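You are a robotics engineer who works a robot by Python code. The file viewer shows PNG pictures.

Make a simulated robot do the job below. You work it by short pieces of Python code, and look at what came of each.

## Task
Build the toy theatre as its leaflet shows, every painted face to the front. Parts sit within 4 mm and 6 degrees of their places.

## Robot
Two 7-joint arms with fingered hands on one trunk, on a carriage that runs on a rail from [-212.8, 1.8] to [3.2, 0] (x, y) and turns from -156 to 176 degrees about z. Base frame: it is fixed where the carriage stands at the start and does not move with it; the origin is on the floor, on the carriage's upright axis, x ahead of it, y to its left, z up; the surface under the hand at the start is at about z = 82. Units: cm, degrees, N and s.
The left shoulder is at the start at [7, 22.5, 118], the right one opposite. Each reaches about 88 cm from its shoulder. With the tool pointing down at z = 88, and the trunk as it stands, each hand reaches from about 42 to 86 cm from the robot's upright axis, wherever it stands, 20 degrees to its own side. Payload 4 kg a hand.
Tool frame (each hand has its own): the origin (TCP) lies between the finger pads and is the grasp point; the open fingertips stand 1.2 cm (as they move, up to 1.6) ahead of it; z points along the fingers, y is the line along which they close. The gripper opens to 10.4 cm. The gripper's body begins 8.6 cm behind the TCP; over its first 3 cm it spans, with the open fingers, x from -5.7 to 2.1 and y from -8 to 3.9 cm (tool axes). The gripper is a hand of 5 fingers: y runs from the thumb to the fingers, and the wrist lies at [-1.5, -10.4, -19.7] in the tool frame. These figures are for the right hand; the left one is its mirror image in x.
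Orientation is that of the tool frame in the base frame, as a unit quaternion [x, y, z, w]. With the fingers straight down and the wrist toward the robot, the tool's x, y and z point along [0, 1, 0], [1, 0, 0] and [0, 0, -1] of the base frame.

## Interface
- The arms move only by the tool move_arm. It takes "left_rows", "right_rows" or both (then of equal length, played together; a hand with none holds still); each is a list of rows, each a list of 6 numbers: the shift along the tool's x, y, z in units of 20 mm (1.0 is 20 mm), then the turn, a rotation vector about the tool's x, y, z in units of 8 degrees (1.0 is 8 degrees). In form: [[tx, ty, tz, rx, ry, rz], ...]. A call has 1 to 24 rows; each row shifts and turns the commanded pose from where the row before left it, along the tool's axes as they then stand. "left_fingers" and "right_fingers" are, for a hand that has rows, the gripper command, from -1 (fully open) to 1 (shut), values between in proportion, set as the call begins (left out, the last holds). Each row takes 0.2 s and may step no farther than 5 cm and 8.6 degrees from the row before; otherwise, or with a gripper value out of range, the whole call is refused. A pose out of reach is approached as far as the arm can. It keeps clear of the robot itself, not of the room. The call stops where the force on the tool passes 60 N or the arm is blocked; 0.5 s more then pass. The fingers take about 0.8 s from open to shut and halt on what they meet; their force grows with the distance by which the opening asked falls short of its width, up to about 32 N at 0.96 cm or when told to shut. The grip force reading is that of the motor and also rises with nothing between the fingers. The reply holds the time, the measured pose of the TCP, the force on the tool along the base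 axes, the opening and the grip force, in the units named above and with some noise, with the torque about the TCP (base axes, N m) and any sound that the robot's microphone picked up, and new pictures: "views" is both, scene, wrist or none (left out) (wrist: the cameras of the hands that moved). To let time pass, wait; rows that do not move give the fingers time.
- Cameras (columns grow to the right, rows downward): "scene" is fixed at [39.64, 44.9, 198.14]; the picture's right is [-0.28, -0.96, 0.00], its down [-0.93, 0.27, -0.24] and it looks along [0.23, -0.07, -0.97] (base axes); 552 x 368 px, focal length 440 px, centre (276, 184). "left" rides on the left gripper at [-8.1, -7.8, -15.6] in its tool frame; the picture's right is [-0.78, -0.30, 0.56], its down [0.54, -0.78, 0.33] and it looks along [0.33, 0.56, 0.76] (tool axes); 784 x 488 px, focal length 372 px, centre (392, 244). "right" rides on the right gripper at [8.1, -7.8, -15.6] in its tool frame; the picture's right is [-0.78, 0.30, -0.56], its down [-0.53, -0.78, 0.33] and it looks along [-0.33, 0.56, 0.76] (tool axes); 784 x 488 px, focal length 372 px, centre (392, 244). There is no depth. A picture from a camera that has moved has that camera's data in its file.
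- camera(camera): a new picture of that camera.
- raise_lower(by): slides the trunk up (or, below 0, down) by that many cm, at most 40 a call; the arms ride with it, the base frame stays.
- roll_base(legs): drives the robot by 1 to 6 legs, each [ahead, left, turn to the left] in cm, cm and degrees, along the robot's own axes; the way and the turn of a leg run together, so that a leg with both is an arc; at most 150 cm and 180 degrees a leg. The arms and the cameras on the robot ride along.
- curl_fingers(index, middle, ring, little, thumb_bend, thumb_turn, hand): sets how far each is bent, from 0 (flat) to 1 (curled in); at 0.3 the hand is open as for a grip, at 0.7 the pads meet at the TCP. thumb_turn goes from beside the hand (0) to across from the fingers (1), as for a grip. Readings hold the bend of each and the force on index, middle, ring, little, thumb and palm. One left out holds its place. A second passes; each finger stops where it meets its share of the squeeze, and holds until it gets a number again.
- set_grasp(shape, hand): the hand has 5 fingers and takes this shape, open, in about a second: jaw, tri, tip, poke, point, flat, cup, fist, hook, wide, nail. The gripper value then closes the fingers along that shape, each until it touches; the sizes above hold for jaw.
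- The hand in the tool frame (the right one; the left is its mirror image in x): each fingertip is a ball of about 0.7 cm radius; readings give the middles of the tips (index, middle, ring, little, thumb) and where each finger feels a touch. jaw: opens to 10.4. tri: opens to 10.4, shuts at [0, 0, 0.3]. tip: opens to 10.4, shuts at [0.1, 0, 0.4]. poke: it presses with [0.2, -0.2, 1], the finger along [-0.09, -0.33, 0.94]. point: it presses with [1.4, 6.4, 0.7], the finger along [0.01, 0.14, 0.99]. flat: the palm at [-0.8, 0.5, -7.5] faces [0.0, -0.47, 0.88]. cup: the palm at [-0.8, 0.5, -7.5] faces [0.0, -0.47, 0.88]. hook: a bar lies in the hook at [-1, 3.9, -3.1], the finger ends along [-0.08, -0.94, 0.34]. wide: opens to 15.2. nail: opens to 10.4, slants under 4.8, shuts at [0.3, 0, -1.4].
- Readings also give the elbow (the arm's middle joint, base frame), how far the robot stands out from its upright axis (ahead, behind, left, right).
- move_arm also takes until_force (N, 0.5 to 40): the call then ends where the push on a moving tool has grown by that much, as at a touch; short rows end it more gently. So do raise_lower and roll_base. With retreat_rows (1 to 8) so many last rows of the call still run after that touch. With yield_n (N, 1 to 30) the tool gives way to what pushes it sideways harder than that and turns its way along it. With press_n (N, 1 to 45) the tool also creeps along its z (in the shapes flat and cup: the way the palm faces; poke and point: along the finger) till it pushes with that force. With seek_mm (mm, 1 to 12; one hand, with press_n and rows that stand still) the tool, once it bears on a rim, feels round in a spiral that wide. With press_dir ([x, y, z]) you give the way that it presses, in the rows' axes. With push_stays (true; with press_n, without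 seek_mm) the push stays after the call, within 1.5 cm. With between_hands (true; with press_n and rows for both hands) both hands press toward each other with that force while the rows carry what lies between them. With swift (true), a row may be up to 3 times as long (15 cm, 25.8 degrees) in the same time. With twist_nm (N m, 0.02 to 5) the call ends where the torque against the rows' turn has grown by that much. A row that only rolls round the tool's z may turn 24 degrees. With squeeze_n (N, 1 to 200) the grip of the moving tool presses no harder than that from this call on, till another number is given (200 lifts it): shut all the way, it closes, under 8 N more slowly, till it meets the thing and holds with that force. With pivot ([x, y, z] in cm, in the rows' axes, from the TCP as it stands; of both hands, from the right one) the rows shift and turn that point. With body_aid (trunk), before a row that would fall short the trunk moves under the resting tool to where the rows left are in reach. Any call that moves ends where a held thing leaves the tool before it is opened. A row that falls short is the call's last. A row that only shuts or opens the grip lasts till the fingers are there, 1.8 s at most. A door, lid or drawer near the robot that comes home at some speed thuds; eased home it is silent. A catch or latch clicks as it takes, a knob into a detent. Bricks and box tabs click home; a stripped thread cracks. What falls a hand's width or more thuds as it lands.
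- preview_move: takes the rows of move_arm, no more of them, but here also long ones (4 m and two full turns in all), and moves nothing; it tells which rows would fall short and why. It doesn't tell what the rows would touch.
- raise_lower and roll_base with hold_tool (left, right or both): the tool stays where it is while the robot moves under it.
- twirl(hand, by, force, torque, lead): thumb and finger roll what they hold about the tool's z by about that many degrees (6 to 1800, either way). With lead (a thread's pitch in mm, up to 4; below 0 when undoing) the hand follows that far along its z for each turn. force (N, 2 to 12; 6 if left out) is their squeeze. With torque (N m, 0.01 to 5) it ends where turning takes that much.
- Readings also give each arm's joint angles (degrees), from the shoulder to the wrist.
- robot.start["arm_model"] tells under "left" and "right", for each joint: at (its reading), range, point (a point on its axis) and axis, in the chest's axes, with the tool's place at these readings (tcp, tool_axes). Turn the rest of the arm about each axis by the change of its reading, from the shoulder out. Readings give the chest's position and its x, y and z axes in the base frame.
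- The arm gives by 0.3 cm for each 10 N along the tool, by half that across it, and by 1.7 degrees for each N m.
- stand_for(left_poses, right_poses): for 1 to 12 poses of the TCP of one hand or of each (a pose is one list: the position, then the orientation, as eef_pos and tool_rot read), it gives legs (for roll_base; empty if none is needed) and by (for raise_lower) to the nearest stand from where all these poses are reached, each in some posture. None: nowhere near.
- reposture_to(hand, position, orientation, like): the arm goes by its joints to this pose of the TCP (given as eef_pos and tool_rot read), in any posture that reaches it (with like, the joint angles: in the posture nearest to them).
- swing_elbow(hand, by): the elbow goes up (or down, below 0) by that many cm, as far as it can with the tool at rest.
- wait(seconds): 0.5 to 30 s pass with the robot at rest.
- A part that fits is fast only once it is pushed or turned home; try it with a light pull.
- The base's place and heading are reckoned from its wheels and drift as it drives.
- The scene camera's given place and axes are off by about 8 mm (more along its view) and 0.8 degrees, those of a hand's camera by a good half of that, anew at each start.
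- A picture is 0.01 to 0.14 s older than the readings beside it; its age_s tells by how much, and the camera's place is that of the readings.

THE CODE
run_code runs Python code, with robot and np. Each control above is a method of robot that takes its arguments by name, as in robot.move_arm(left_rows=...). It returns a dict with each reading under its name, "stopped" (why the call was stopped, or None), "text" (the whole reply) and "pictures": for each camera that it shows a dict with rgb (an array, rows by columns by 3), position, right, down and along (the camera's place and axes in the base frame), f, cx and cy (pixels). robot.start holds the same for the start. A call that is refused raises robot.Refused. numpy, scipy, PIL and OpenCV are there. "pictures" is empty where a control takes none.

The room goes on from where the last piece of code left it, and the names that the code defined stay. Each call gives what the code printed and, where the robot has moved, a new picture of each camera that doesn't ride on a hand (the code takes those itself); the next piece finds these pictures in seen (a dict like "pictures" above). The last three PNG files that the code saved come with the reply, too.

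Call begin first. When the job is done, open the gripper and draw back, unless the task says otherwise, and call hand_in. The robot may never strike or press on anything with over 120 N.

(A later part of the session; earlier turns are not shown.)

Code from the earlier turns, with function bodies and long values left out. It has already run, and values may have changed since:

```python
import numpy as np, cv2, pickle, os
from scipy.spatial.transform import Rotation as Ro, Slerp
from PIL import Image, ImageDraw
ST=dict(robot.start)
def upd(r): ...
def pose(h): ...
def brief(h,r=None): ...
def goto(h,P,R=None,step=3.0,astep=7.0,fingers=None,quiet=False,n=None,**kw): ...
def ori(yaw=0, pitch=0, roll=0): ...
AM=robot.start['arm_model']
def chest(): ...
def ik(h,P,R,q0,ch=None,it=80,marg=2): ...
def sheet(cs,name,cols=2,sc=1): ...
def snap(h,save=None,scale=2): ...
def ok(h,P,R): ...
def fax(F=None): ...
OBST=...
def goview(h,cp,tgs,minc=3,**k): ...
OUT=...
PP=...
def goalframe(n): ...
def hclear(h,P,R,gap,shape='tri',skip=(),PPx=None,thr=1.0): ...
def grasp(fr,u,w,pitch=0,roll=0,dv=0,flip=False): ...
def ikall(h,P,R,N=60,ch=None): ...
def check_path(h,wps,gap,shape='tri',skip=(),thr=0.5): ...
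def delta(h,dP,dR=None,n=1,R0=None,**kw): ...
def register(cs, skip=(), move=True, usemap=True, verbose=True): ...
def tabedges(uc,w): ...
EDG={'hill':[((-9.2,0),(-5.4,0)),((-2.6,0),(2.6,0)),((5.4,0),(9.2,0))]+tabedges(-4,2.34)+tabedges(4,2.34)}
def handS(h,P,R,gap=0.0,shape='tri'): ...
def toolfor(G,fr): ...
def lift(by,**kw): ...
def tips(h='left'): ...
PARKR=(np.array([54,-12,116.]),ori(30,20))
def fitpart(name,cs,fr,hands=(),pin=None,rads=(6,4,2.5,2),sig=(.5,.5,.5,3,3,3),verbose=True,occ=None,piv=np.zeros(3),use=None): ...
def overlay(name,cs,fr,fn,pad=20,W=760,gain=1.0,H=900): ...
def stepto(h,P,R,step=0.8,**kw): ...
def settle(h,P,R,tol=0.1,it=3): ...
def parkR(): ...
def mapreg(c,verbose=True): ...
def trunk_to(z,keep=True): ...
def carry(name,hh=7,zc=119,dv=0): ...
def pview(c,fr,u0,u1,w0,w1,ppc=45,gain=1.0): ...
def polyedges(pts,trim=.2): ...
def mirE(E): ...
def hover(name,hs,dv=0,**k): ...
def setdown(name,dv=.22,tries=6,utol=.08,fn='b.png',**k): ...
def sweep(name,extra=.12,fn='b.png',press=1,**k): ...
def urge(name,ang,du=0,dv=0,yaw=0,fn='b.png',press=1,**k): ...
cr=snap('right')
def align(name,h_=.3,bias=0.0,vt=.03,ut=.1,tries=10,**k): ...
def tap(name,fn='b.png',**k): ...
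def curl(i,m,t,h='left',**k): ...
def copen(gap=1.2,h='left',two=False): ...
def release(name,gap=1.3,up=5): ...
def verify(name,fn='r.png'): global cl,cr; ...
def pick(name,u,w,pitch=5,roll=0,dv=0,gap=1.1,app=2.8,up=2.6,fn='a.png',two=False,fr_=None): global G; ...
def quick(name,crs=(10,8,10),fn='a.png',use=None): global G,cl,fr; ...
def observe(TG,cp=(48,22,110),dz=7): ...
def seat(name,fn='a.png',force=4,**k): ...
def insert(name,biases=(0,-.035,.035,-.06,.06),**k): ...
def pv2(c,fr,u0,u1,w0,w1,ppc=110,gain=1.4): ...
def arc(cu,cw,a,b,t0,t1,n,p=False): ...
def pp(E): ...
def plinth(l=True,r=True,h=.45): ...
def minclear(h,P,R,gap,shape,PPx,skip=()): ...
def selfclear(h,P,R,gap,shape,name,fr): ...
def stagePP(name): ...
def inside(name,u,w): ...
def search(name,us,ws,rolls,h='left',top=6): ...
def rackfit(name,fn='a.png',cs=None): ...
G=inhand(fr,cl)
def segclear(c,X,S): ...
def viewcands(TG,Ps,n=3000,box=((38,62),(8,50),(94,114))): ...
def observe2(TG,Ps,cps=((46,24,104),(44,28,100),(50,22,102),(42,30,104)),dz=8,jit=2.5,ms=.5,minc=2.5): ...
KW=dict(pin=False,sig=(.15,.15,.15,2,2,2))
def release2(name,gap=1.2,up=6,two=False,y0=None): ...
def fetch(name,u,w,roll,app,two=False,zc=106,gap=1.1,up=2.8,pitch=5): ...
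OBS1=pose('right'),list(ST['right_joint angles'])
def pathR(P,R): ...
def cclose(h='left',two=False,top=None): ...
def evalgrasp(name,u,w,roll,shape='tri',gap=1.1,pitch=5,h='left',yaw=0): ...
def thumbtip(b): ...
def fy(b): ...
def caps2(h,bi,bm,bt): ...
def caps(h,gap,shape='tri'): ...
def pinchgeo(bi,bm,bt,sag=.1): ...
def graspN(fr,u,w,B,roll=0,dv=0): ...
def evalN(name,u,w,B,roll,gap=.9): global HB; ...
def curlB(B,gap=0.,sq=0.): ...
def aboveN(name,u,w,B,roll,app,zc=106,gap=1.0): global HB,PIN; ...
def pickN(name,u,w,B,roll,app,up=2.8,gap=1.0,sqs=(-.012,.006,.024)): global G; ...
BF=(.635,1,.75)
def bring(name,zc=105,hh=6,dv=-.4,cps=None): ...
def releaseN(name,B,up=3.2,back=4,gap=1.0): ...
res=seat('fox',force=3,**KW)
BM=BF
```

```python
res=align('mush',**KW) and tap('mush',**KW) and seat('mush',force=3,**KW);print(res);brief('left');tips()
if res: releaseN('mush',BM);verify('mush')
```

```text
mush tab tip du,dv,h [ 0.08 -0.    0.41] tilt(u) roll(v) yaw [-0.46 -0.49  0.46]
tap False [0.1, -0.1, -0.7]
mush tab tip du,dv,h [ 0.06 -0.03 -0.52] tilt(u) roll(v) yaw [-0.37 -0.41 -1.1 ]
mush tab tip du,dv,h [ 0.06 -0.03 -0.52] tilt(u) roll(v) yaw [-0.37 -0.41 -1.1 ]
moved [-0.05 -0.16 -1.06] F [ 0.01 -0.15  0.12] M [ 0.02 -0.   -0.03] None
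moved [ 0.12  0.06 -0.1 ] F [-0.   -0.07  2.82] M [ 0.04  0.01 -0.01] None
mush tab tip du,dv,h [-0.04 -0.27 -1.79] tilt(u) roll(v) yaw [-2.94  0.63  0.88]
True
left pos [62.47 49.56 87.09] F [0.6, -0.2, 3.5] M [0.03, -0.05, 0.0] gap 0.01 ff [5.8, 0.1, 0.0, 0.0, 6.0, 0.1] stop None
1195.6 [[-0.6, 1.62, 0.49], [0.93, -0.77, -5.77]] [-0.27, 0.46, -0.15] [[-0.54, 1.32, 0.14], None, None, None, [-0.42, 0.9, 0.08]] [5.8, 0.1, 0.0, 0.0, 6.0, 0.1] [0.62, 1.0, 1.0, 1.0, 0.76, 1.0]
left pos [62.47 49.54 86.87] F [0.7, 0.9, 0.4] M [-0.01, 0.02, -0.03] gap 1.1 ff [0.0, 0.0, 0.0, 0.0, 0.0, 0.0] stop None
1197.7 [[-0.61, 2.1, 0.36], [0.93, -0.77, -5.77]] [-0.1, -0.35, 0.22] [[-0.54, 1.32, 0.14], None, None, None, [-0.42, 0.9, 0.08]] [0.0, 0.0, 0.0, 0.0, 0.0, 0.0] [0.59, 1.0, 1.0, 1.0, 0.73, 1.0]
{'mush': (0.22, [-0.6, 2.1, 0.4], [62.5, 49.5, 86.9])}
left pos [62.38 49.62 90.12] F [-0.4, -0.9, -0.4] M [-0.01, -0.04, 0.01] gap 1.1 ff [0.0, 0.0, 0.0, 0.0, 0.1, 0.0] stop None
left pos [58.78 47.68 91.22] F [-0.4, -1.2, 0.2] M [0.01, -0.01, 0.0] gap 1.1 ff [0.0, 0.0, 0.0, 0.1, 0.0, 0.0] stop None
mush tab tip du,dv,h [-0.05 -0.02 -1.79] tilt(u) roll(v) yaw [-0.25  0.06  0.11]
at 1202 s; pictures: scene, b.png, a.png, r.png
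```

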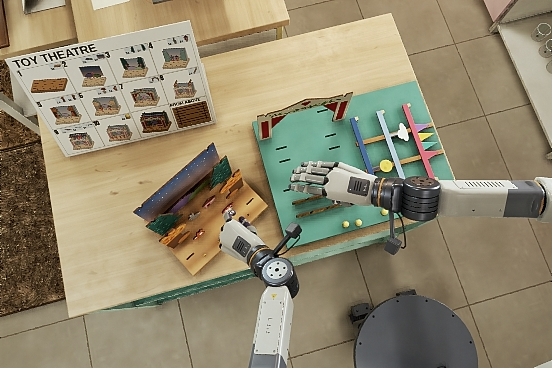

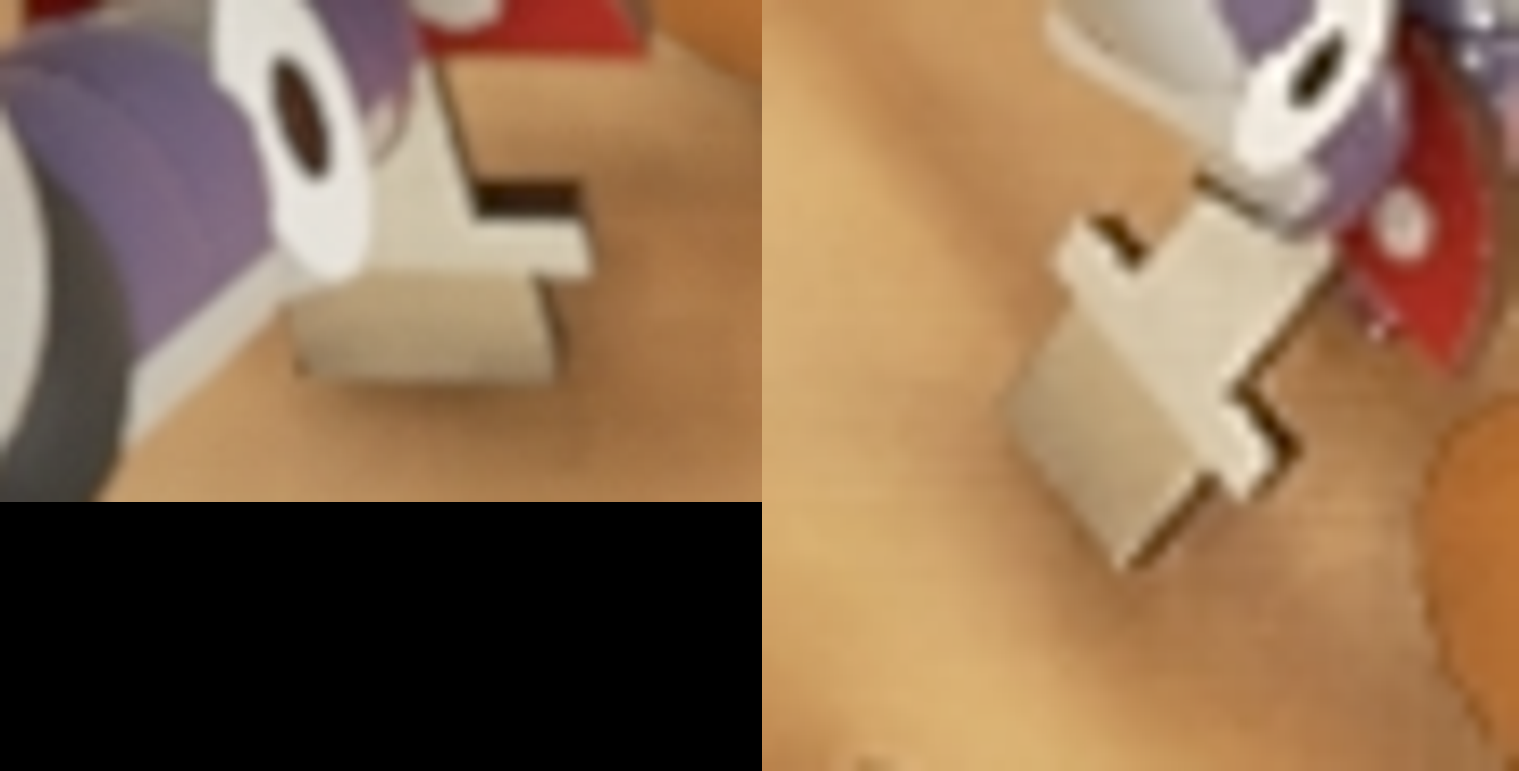

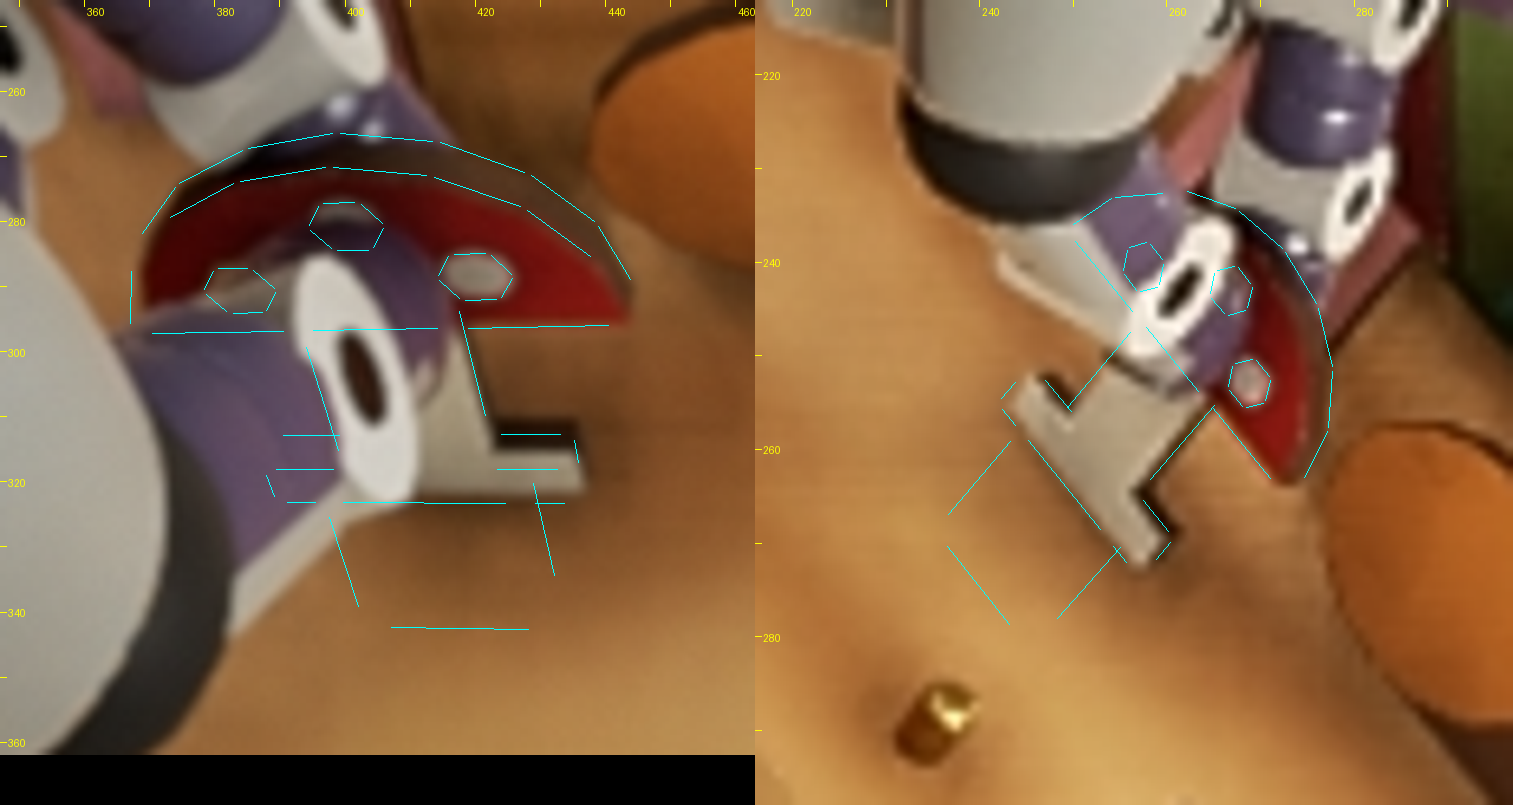

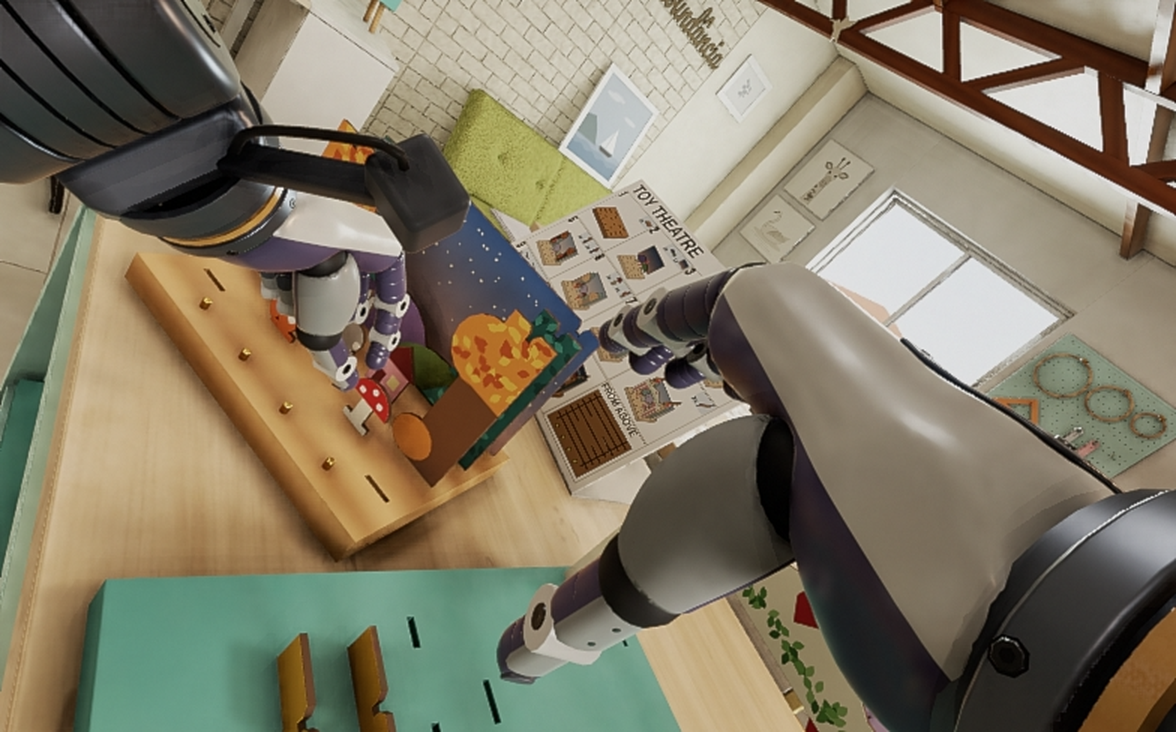

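```python
HB=None;PIN=np.array([0,0,.35])
goto('left',pose('left')[0]+[-3,0,6],quiet=True);goto('left',[52,62,116],ori(27,5),quiet=True);curl(.65,.65,.65)
OBST['low']=([55,16,80],[61.5,34.5,86.5]);DROP=0
V2=[]
for cp,TG_ in (((52,25,104),[(79.6,13,85),(79.6,37,85),(79.6,13,99),(79.6,37,99)]),((44,25,97),[(56.5,16.5,85),(56.5,33.5,85),(60.2,25,86)])):
    if goview('right',cp,TG_,jit=2,minc=3): V2.append(snap('right'))
for c in V2: register([c],move=False)
Image.fromarray(pview(V2[0],PP['arch'],-12.6,12.6,-.6,18,ppc=55,gain=1.2)).save('a.png')
Image.fromarray(np.vstack([pview(V2[-1],PP[n],-9,9,-.6,2.8,ppc=85,gain=1.4) for n in('rail1','rail2')])).save('b.png');sheet(V2,'c.png')
```

```text
views 40 2
NO [ 67.46  19.12 104.64] right hand would fall short: row 3, 4, 5, 6, 7, 8, 9, 10, 11, 12 (row 3: joint 5, 7 at its end (1 is at the shoulder); short by 1.2 cm and 4.0 degrees; another posture of the arm reaches the last pose; with body_aid the robot looks for a place from which the r
NO [ 66.99  14.39 106.75] right hand would fall short: row 2, 3, 4, 5, 6, 7, 8, 9, 10, 11, 12 (row 2: joint 5, 7 at its end (1 is at the shoulder); short by 0.5 cm and 2.0 degrees; another posture of the arm reaches the last pose; with body_aid the robot looks for a place from which th
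no view
views 27 6
NO [60.6  19.93 91.5 ] right hand would fall short: row 3, 4, 5, 6, 7, 8, 9, 10 (row 3: joint 5 at its end (1 is at the shoulder); short by 0.6 cm and 2.0 degrees; another posture of the arm reaches the last pose; with body_aid the robot looks for a place from which the rows are in 
NO [62.75 20.89 91.3 ] right hand would fall short: row 4, 5, 6 (row 4: joint 5 at its end (1 is at the shoulder); short by 1.0 cm and 3.0 degrees; another posture of the arm reaches the last pose; with body_aid the robot looks for a place from which the rows are in reach)
NO [61.61 17.47 92.25] right hand would fall short: row 3, 4, 5, 6, 7, 8, 9, 10, 11, 12 (row 3: joint 5, 7 at its end (1 is at the shoulder); short by 1.5 cm and 5.0 degrees; another posture of the arm reaches the last pose; with body_aid the robot looks for a place from which the r
NO [63.74 21.07 94.81] right hand would fall short: row 4, 5, 6 (row 4: joint 5 at its end (1 is at the shoulder); short by 0.9 cm and 3.0 degrees; another posture of the arm reaches the last pose; with body_aid the robot looks for a place from which the rows are in reach)
NO [64.55 19.66 93.4 ] right hand would fall short: row 3, 4, 5, 6, 7, 8, 9, 10 (row 3: joint 5 at its end (1 is at the shoulder); short by 0.6 cm and 2.0 degrees; the last pose is in reach with the trunk moved by -5.0 cm; with body_aid the robot looks for a place from which the row
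NO [59.51 23.65 93.52] right hand would fall short: row 4, 5 (row 4: joint 5 at its end (1 is at the shoulder); short by 0.8 cm and 3.0 degrees; the last pose is in reach with the trunk moved by -5.0 cm; with body_aid the robot looks for a place from which the rows are in reach)
no view
Traceback (most recent call last):
  File "code150", line 8, in <module>
    Image.fromarray(pview(V2[0],PP['arch'],-12.6,12.6,-.6,18,ppc=55,gain=1.2)).save('a.png')
                          ~~^^^
IndexError: list index out of range
at 1207 s; pictures: scene
```

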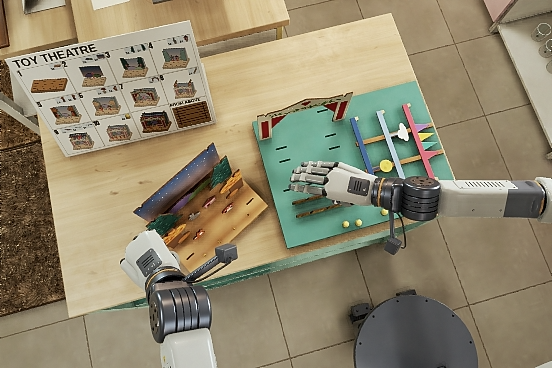

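```python
parkR(); print(ST['right_joint angles'],ST['left_joint angles'],chest()[0]); print(np.array(AM['right']['range']).T)
for P,R in (PARKR,(np.array([55,-15,112.]),ori(0,20))):
    for s in ikall('right',P,R)[:8]: print(np.round(s[0] if isinstance(s,tuple) else s,0))
    print()
```

```text
[60.0, 58.0, -67.1, 131.0, -143.6, 54.6, -131.1] [23.2, 101.9, -36.8, 97.0, 71.6, -40.5, 42.9] [  2.92   0.01 136.27]
[[ -66.  -23. -147.    2. -164. -115. -172.]
 [ 170.  147.  147.  144.  164.  115.  172.]]
13.0
13.0
13.0
13.0
13.0
13.0
13.0
9.0

12.0
12.0
12.0
12.0
12.0
12.0
12.0
12.0
at 1211 s; pictures: scene
```

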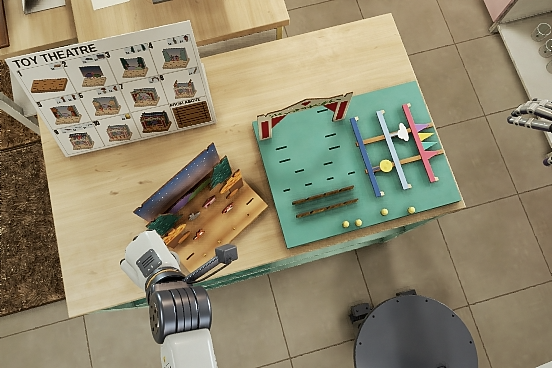

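```python
for P,R in (PARKR,(np.array([62,-15,108.]),ori(0,5)),OBS1[0],(np.array([58,30,102.]),None)):
    if R is None: R=cr['TR']
    L=ikall('right',P,R,N=40);seen_=[]
    for m,q,e in L:
        if all(np.abs(q-s).max()>45 for s in seen_): seen_.append(q);print(round(m),q.round(0),e.round(0))
    print()
print(np.round(AM['right']['axis'],2),np.round(AM['left']['axis'],2),AM['right']['at'],AM['left']['at'])
```

```text
13 [  57.   57.  -64.  131. -143.   56. -132.] [ 27. -50. 126.]
13 [ 114.   53. -129.  131.   22.  -39.   88.] [ 30. -49. 144.]
13 [ 30.  40. -30. 131.  37. -72.  24.] [ 25. -44. 114.]
13 [  99.   58. -111.  131. -151.   43. -107.] [ 29. -51. 139.]
7 [-59. 131.  43. 131.  17. -37.  97.] [ 30. -48. 147.]
4 [  23.   28.  -19.  131. -146.   80. -168.] [ 23. -38. 109.]
4 [  19.  -19.    8.  131.   13. -101.  -33.] [ 22. -12. 106.]
2 [  18.  -11.    4.  131. -162.   99.  155.] [ 22. -16. 105.]
2 [ -60.  130.   44.  131. -162.   37.  -85.] [ 30. -48. 146.]

35 [  87.   43. -104.  109.   40.  -64.   82.] [ 36. -44. 135.]
32 [ 48.  36. -54. 109.  26. -83.  54.] [ 32. -41. 118.]
26 [  97.   40. -116.  109. -138.   59.  -91.] [ 37. -43. 139.]
11 [ 24. -12.  -1. 109. -12. -90.  -3.] [ 25. -15. 107.]
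2 [ 24. -21.   5. 109. 162.  88. 168.] [ 25. -11. 108.]

7 [  57.  -16. -110.   76.   23.  -41. -149.] [ 37. -12. 118.]
6 [ 19. -17. -68.  76.   9. -53. 157.] [ 21. -11. 106.]
4 [  44.  -13.  -96.   76. -160.   46.   12.] [ 33. -13. 113.]

16 [  68.   -7. -102.   65.   -1.  -17.   77.] [ 41. -17. 123.]
14 [ 47.  -9. -70.  65.  27. -23.  12.] [ 35. -16. 114.]
7 [  35.  -15.  -51.   65. -150.   30.  165.] [ 29. -12. 110.]
6 [  52.   -7.  -79.   65. -158.   21. -152.] [ 37. -17. 116.]
5 [  88.  -18. -136.   65.  152.   25.  -34.] [ 42. -11. 134.]

[[ 0.   -1.    0.  ]
 [ 0.17  0.   -0.99]
 [ 0.9  -0.4   0.16]
 [-0.28 -0.27  0.92]
 [ 0.04  0.95  0.29]
 [-0.78  0.21 -0.59]
 [ 0.6   0.   -0.8 ]] [[ 0.   -1.    0.  ]
 [ 1.    0.   -0.01]
 [ 0.   -0.98  0.22]
 [ 0.72 -0.15 -0.67]
 [-0.63  0.25 -0.73]
 [-0.2  -0.97 -0.15]
 [-0.6   0.    0.8 ]] [99.9, 23.57, -72.76, 107.41, -112.34, 102.15, -102.35] [-0.45, 77.41, 46.85, 113.9, 84.3, -101.91, 14.77]
at 1211 s; pictures: none, as the robot has not moved
```

```python
goto('right',[56,-22,120],ori(30,25),quiet=True)
P,R=np.array([58,-22,120.]),ori(20,25);q,e=ik('right',P,R,[70,40,-80,109,33,-72,68]);print(q,e)
r=upd(robot.reposture_to(hand='right',position=[float(x) for x in P],orientation=[float(x) for x in Ro.from_matrix(R).as_quat()],like=[float(x) for x in q]));print(r['stopped'],ST['right_joint angles'],pose('right')[0])
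print(ok('right',*PARKR));goto('right',*PARKR);print(ST['right_joint angles'])
```

```text
[ 71.52  72.03 -74.87 127.64  38.37 -44.28  54.06] 0.003861075124131775
None [68.8, 71.8, -71.9, 127.8, 38.3, -44.8, 53.5] [ 57.87 -21.96 119.92]
True
right at [ 54.18 -11.99 116.  ] err [0.18 0.01 0.  ] aerr 0.5 F [0.0, 0.4, -0.4] gap 10.19 stop None
[67.5, 58.9, -75.6, 130.7, 35.9, -52.9, 53.2]
at 1219 s; pictures: scene
```

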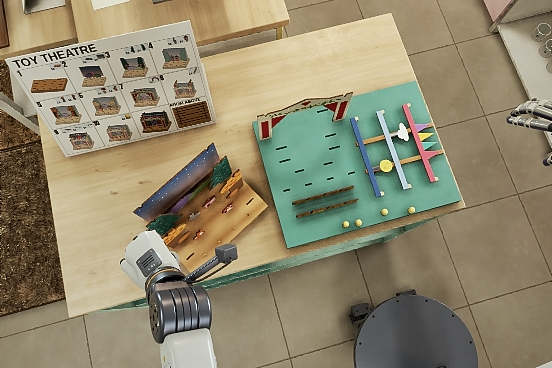

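```python
V2=[]
for cp,TG_ in (((50,25,105),[(79.6,13,85),(79.6,37,85),(79.6,13,99),(79.6,37,99)]),((44,25,97),[(56.5,16.5,85),(56.5,33.5,85),(60.2,25,86)])):
    if goview('right',cp,TG_,jit=2,minc=3): V2.append(snap('right'))
for c in V2: register([c],move=False)
Image.fromarray(pview(V2[0],PP['arch'],-12.6,12.6,-.6,18,ppc=55,gain=1.2)).save('a.png')
Image.fromarray(np.vstack([pview(V2[-1],PP[n],-9,9,-.6,2.8,ppc=85,gain=1.4) for n in('rail1','rail2')])).save('b.png');sheet(V2,'c.png')
```

```text
views 103 49
right at [ 67.54  15.12 100.26] err [-0.18 -0.12  0.05] aerr 0.2 F [0.2, 0.3, 0.5] gap 10.19 stop None
views 29 14
right at [62.75 19.03 94.41] err [ 0.05  0.12 -0.02] aerr 0.3 F [0.0, -0.3, 0.2] gap 10.19 stop None
reg: slots [0] map [45] rms [] floor d [0. 0. 0. 0.] views [[0.03, 0.04, 0.05, -0.02, 0.02, -0.03]]
reg: slots [0] map [52] rms [] floor d [0. 0. 0. 0.] views [[0.02, -0.03, -0.0, -0.1, -0.03, -0.02]]
at 1223 s; pictures: scene, a.png, b.png, c.png
```

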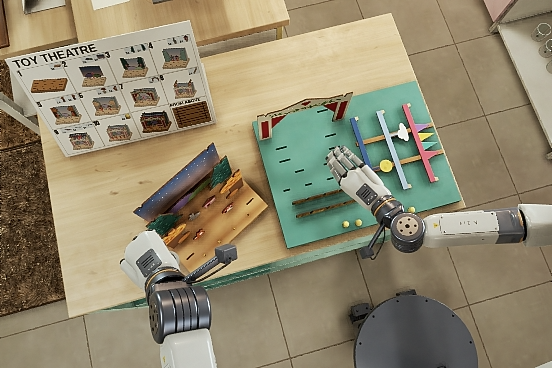

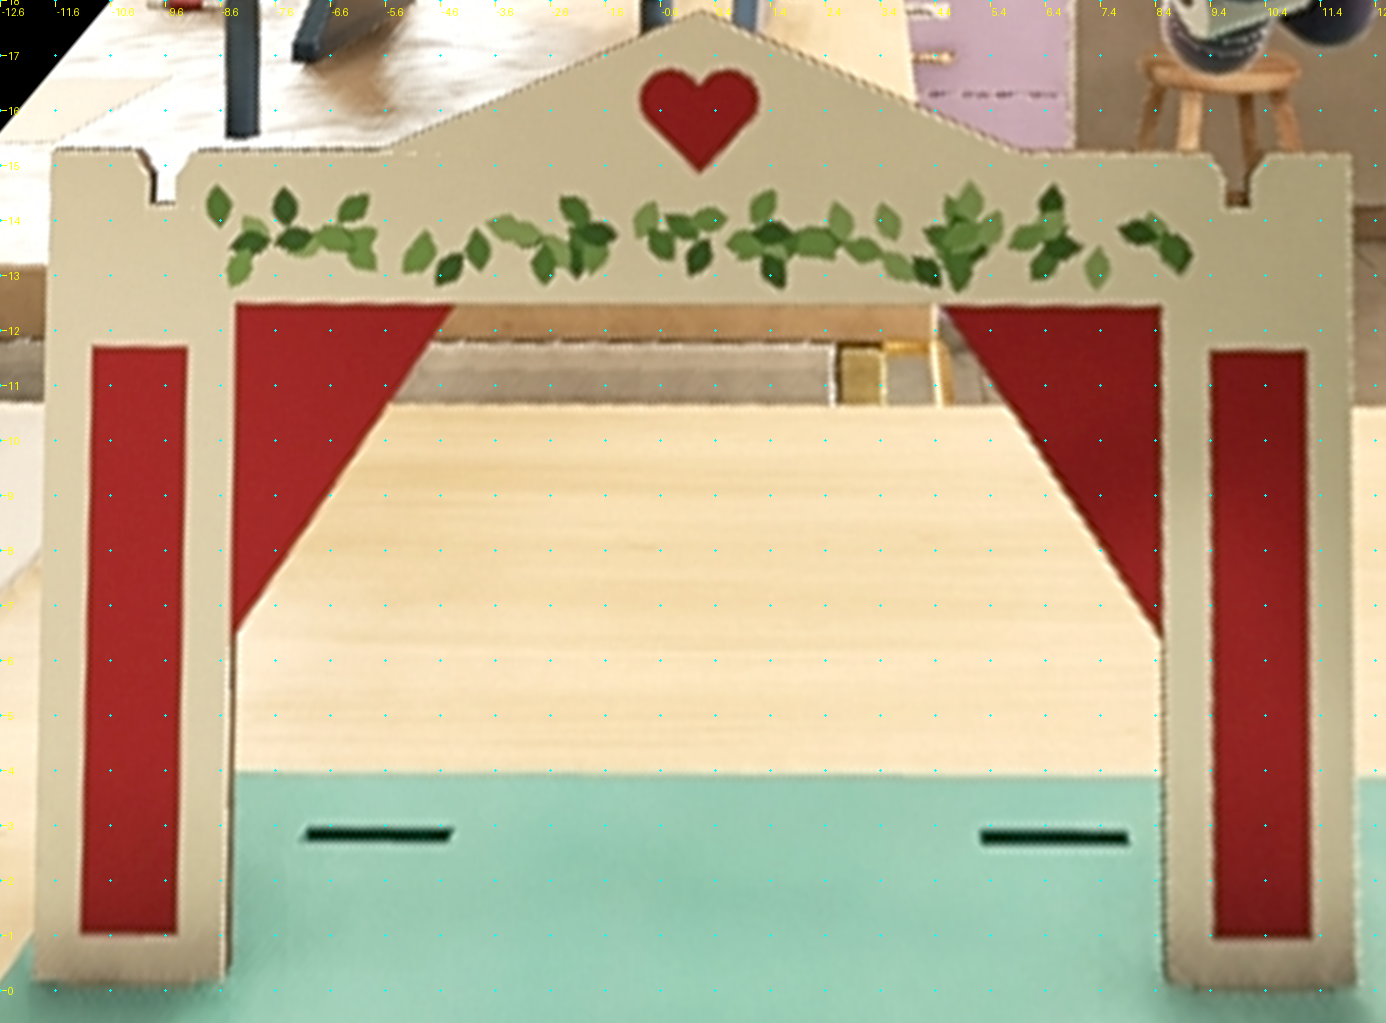

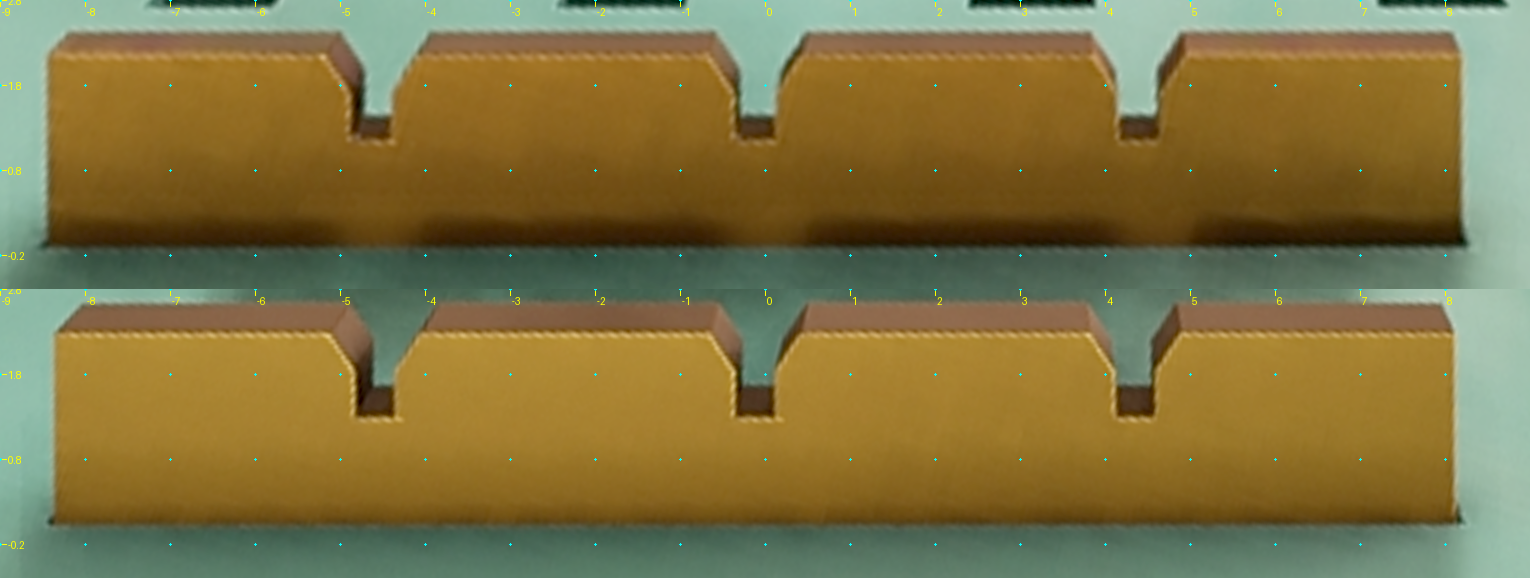

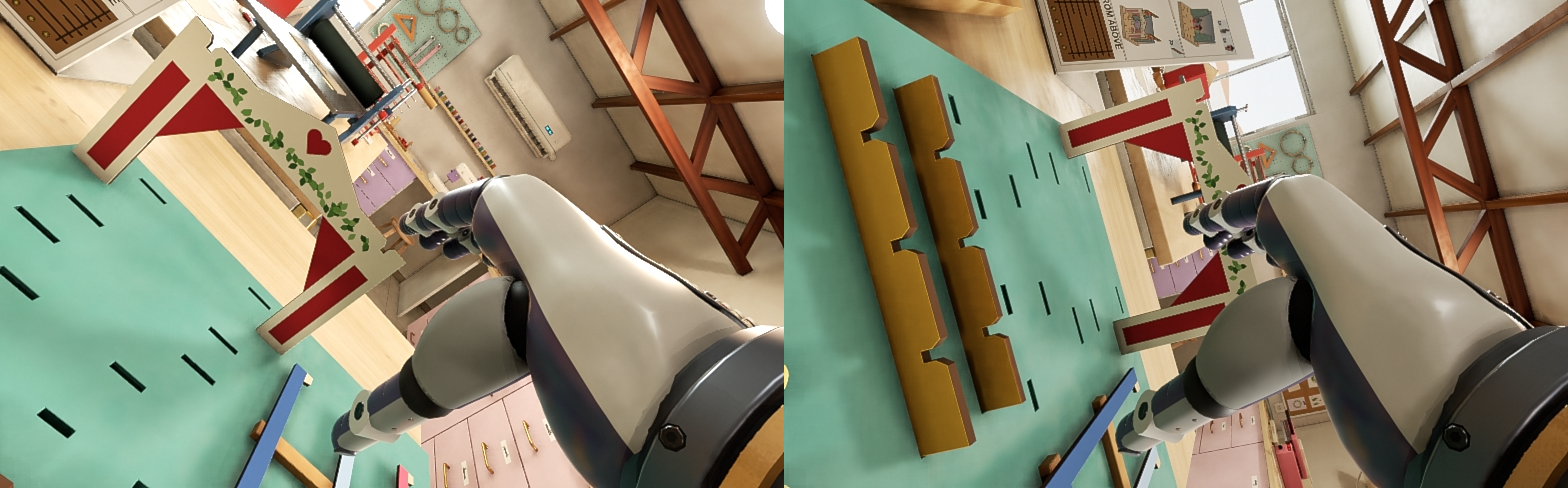

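```python
Eh=polyedges([(8.5,6.3),(8.5,0)],.25)+[((8.75,0),(11.75,0),'p')]+polyedges([(12,0),(12,15)],.25)+[((11.85,15),(10.7,15)),((9.3,15),(6.3,15))]+polyedges([(5.9,15),(0,17.5)],.4)+polyedges([(4.47,12.3),(8.5,6.3)],.4)+[((.2,12.3),(4.2,12.3))]
Eh+=pp(polyedges([(9.41,.9),(11.17,.9),(11.17,11.45),(9.41,11.45),(9.41,.9)],.2))+[((8.5,6.8),(8.5,12),'p'),((4.9,12.3),(8.2,12.3),'p')]
Eh+=tabedges(10.36,2.34)
EDG['arch']=Eh+mirE(Eh)
OUT['arch']=np.array([[-12,0],[-8.5,0],[-8.5,6.3],[-4.47,12.3],[4.47,12.3],[8.5,6.3],[8.5,0],[12,0],[12,15],[5.9,15],[0,17.5],[-5.9,15],[-12,15]])
f=fitpart('arch',V2,PP['arch'],[handS('right',c['TP'],c['TR'],10.2,'jaw') for c in V2[1:]],sig=(.2,.2,.1,2,1,.5),rads=(5,3,2,2),use=lambda P:P[:,2]>-.01)
print(f[0]-PP['arch'][0],Ro.from_matrix(PP['arch'][1].T@f[1]).as_rotvec(degrees=True));overlay('arch',V2[:1],f,'a.png',W=1300,H=1000);fa=f
print(fa[0]+fa[1]@[0,0,16.2])
```

```text
right n 292 per edge {3: 0.2, 4: -0.0, 5: -1.2, 7: 0.1, 17: 0.5, 18: 1.8, 19: -0.2, 20: -0.9, 21: -0.8, 22: -1.4, 23: -0.2, 24: 0.0, 25: 1.0, 26: 0.1, 27: -0.7, 28: -0.1, 29: -0.5, 30: -0.2}
  right n 378 per edge {0: 0.3, 1: 0.2, 2: 0.1, 4: 1.0, 5: 0.4, 6: -0.7, 7: -1.5, 8: -0.2, 9: -0.1, 11: -0.0, 12: -0.3, 13: -1.3, 17: -0.1, 18: 0.5, 19: -0.1, 20: 0.2, 21: 0.2, 22: -0.2, 23: -0.8, 24: -1.3, 25: -0.4, 26: 0.2, 27: 0.7, 28: -0.1, 29: -0.2, 30: -1.4}
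[-0.17 -0.06  0.06] [-2.33  0.01 -0.35]
[ 80.09  25.07 100.44]
at 1223 s; pictures: a.png
```

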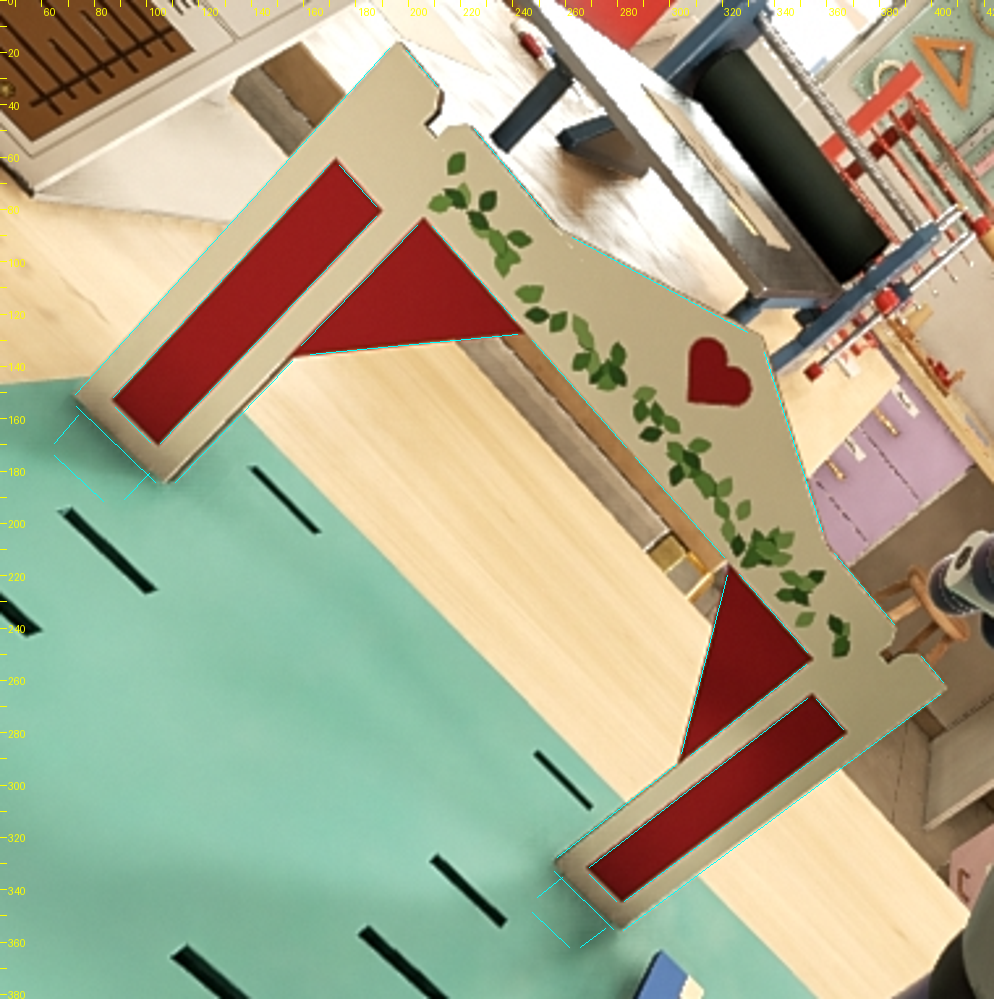

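```python
DROP=5;goto('right',pose('right')[0]+[-5,-8,10],quiet=True);goto('right',*PARKR,quiet=True);lift(134.7-chest()[0][2])
PA0=PP['arch'];PP['arch']=fa
Pg,Rg=grasp(fa,0,16.2,5,0)
for P in([62,40,116],Pg+[0,0,12],Pg+[0,0,6]):
    if ok('left',np.array(P,float),Rg): goto('left',P,Rg,step=2,astep=5)
copen(1.4);cl=snap('left');register([cl],move=False)
f=fitpart('arch',[cl],fa,[handS('left',cl['TP'],cl['TR'],1.4)],sig=(.1,.15,.1,2,.3,.5),rads=(6,4,2,2),use=lambda P:P[:,2]>-.01)
print(f[0]-fa[0],Ro.from_matrix(fa[1].T@f[1]).as_rotvec(degrees=True),f[0]+f[1]@[0,0,16.2]);overlay('arch',[cl],f,'a.png',W=1300,H=1000);print(ST['left_joint angles'])
```

```text
left at [ 62.15  40.05 115.81] err [ 0.15  0.05 -0.19] aerr 0.4 F [0.6, 0.1, 0.1] gap 1.37 stop None
left at [ 79.91  25.1  112.85] err [-0.15  0.03  0.06] aerr 0.1 F [-0.9, -0.7, -0.3] gap 1.37 stop None
left at [ 80.11  25.03 106.73] err [ 0.05 -0.04 -0.06] aerr 0.1 F [0.7, 0.4, 0.6] gap 1.37 stop None
reg: slots [0] map [11] rms [] floor d [0. 0. 0. 0.] views [[-0.05, 0.03, -0.02, 0.01, 0.04, 0.01]]
  left n 537 per edge {0: 1.2, 1: 0.3, 2: 0.5, 3: 0.2, 4: 0.1, 5: -0.3, 6: -0.2, 7: -0.7, 8: 0.4, 9: 0.0, 10: 0.7, 11: -0.2, 12: -0.2, 13: -1.2, 17: 0.2, 18: 0.0, 19: -0.1, 20: -0.3, 22: -0.5, 23: -0.1, 24: -0.5, 25: 0.6, 26: 0.4, 27: 0.4, 28: 0.4, 29: 0.0, 30: -0.8, 103: 0.0, 104: 0.0, 105: -0.6, 117: -0.2, 120: -0.2, 121: 0.1, 122: -0.9}
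[0.24 0.02 0.02] [ 0.12 -0.05  0.18] [ 80.3   25.11 100.46]
[59.7, 26.3, -43.2, 62.0, 35.8, -62.4, 21.7]
at 1236 s; pictures: scene, a.png
```

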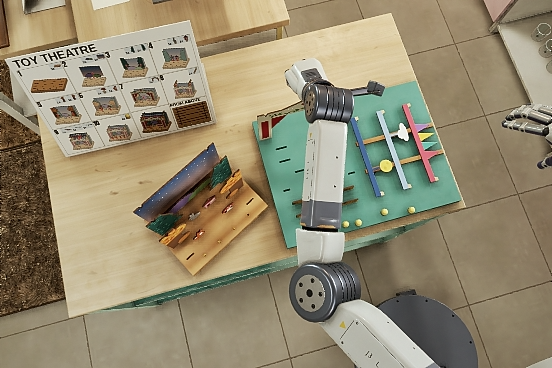

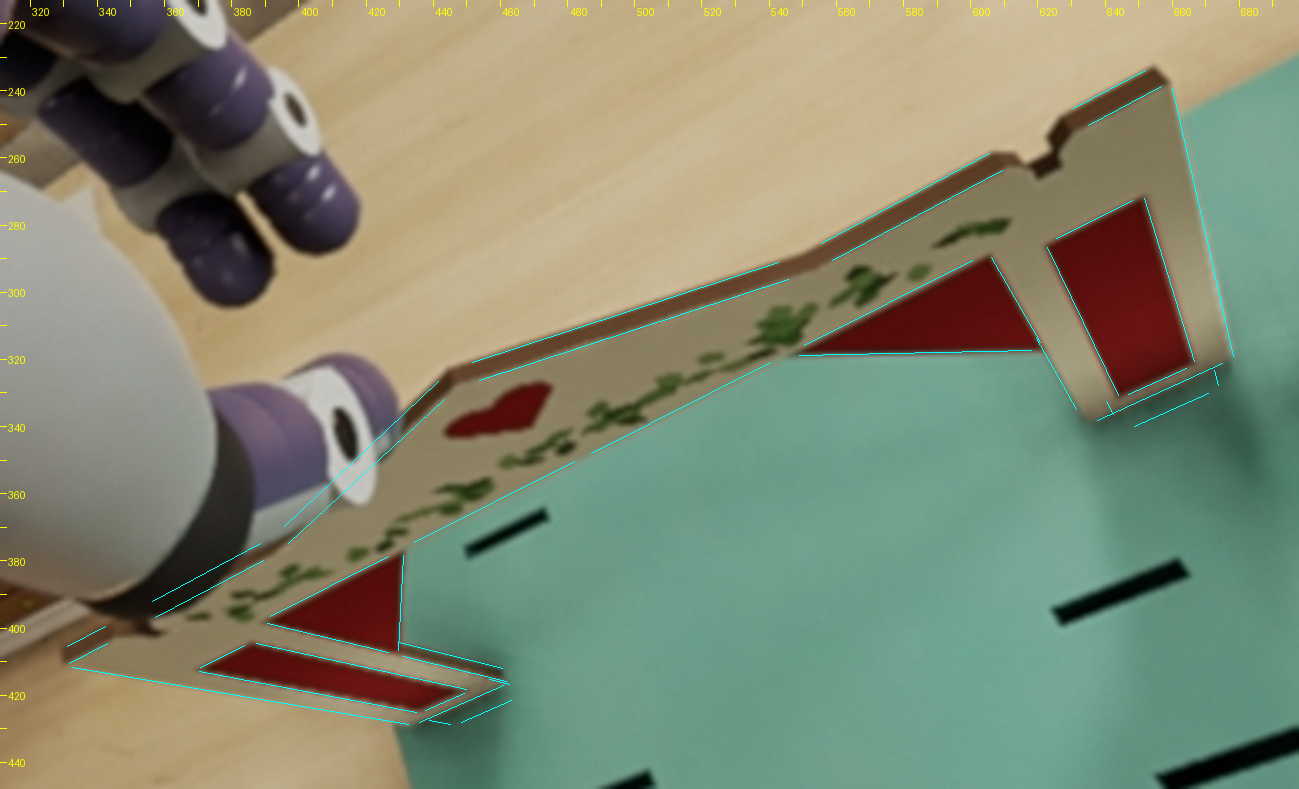

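```python
PP['arch']=f;Pg,Rg=grasp(f,0,16.15,5,0);Pg=Pg+[-.05,0,0]
stepto('left',Pg+[0,0,2.8],Rg);settle('left',Pg+[0,0,2.8],Rg,tol=.09,it=4)
r=lift(Pg[2]-pose('left')[0][2],until_force=3);brief('left');print(pose('left')[0]-Pg)
if not r['stopped'] and max(r['left_finger forces'])<1:
    for a in((.67,.67,.674),(.685,.685,.689),(.699,.697,.703),(.72,.709,.72)): curl(*a)
    upd(robot.wait(seconds=1));tips();brief('left')
    delta('left',[-.55,0,0],n=3);brief('left');P,R=pose('left');o=np.r_[f[0][:2],84.2];G=(R.T@(o-P),R.T@PA0[1])
    r=lift(2.8,until_force=6);brief('left');upd(robot.wait(seconds=1.5));tips();snap('left','b.png',1.5);G0=G;quick('arch',crs=(8,5,12))
```

```text
settled err [ 0.   -0.02 -0.01]
left pos [ 80.23  25.14 100.89] F [0.4, 1.2, 0.7] M [0.02, 0.0, -0.03] gap 1.53 ff [0.0, 0.1, 0.0, 0.1, 0.0, 0.1] stop None
[0.01 0.03 0.13]
1246.3 [[-0.16, 0.81, 0.35], [1.07, 0.98, 0.45]] [0.11, -0.5, 0.32] [[-0.12, 0.39, 0.3], [1.21, 0.38, 0.5], None, None, [0.06, 0.03, 0.36]] [13.2, 3.8, 0.0, 0.0, 17.3, 0.0] [0.7, 0.67, 1.0, 1.0, 0.7, 1.0]
left pos [ 80.2   25.16 100.77] F [-0.6, -2.0, 1.7] M [0.03, 0.02, 0.0] gap 0.0 ff [13.2, 3.8, 0.0, 0.0, 17.3, 0.0] stop None
left pos [ 79.76  25.11 100.8 ] F [0.0, -2.8, 1.8] M [0.01, -0.04, -0.03] gap 0.0 ff [13.2, 3.9, 0.1, 0.1, 17.0, 0.0] stop None
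left pos [ 79.83  25.21 103.42] F [-0.4, 0.5, -0.6] M [-0.03, -0.02, 0.01] gap 0.0 ff [13.0, 3.2, 0.1, 0.0, 15.9, 0.0] stop None
1251.1 [[-0.16, 0.81, 0.35], [1.07, 0.98, 0.45]] [0.11, -0.5, 0.32] [[-0.24, 0.4, 0.36], [1.23, 0.36, 0.53], None, None, [0.05, 0.03, 0.27]] [13.0, 3.1, 0.0, 0.1, 15.9, 0.0] [0.7, 0.67, 1.0, 1.0, 0.7, 1.0]
change [ 1.14 -1.    1.95] foot [80.32 24.98 85.24]
at 1251 s; pictures: scene, b.png, a.png
```

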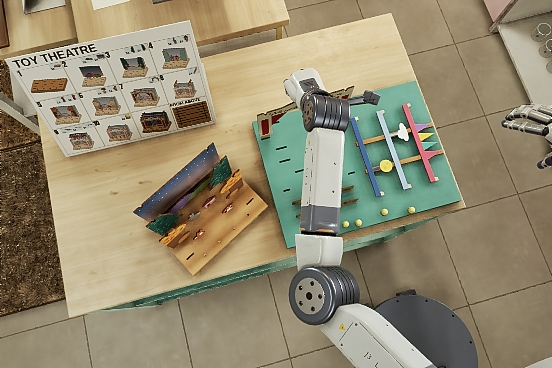

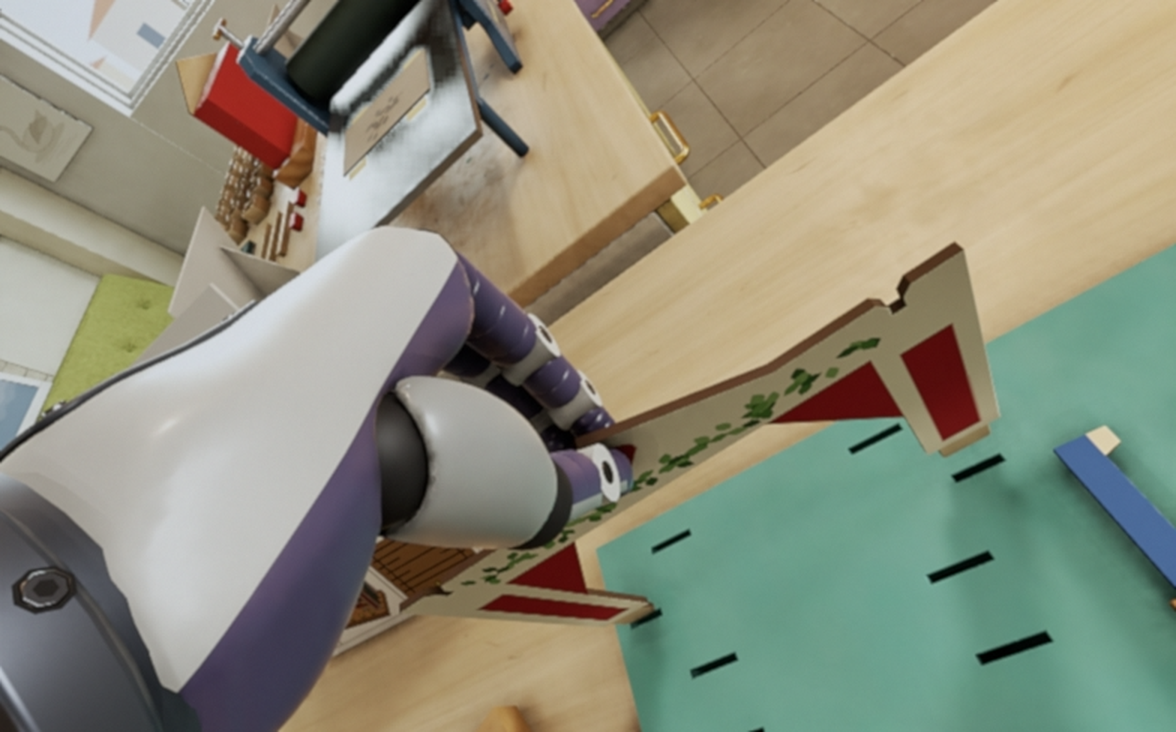

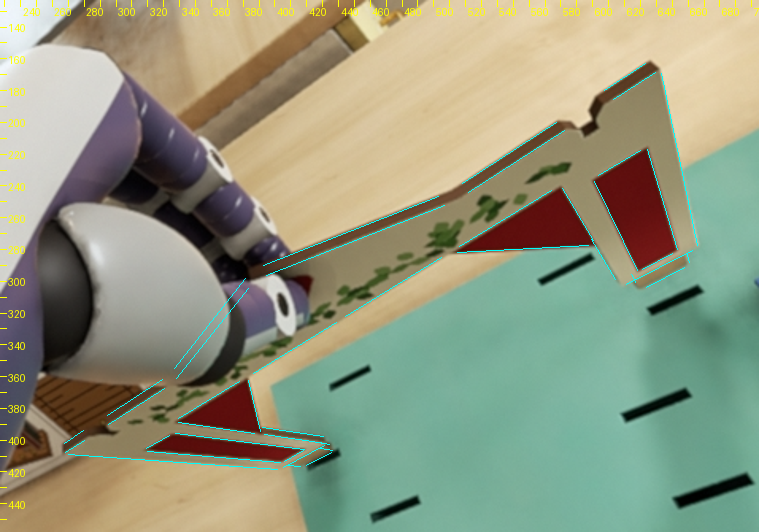

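```python
OBST.pop('tall');PP['arch']=goalframe('arch')
print(bring('arch',zc=121.5,hh=7,dv=-1.0,cps=((40,26,106),(43,22,108),(40,32,102))));snap('right','b.png',1.5);tips()
```

```text
goal clearance {}
left pos [ 79.74  25.09 121.65] F [-0.2, -0.5, 0.2] M [-0.01, 0.0, -0.01] gap 0.0 ff [13.0, 3.0, 0.0, 0.0, 15.9, 0.0] stop None
left at [ 58.11  52.64 109.59] err [-0.07 -0.09 -0.05] aerr 0.3 F [-0.6, 0.3, 0.2] gap 0.0 stop None
views 147 55
views 201 60
views 14 2
0
False
1266.4 [[-0.15, 0.85, 0.31], [1.07, 0.98, 0.45]] [-0.02, -0.52, 0.34] [[-0.24, 0.38, 0.38], [1.18, 0.39, 0.48], None, None, [0.11, -0.01, 0.27]] [13.0, 2.9, 0.0, 0.0, 15.7, 0.0] [0.7, 0.67, 1.0, 1.0, 0.7, 1.0]
at 1266 s; pictures: scene, b.png
```

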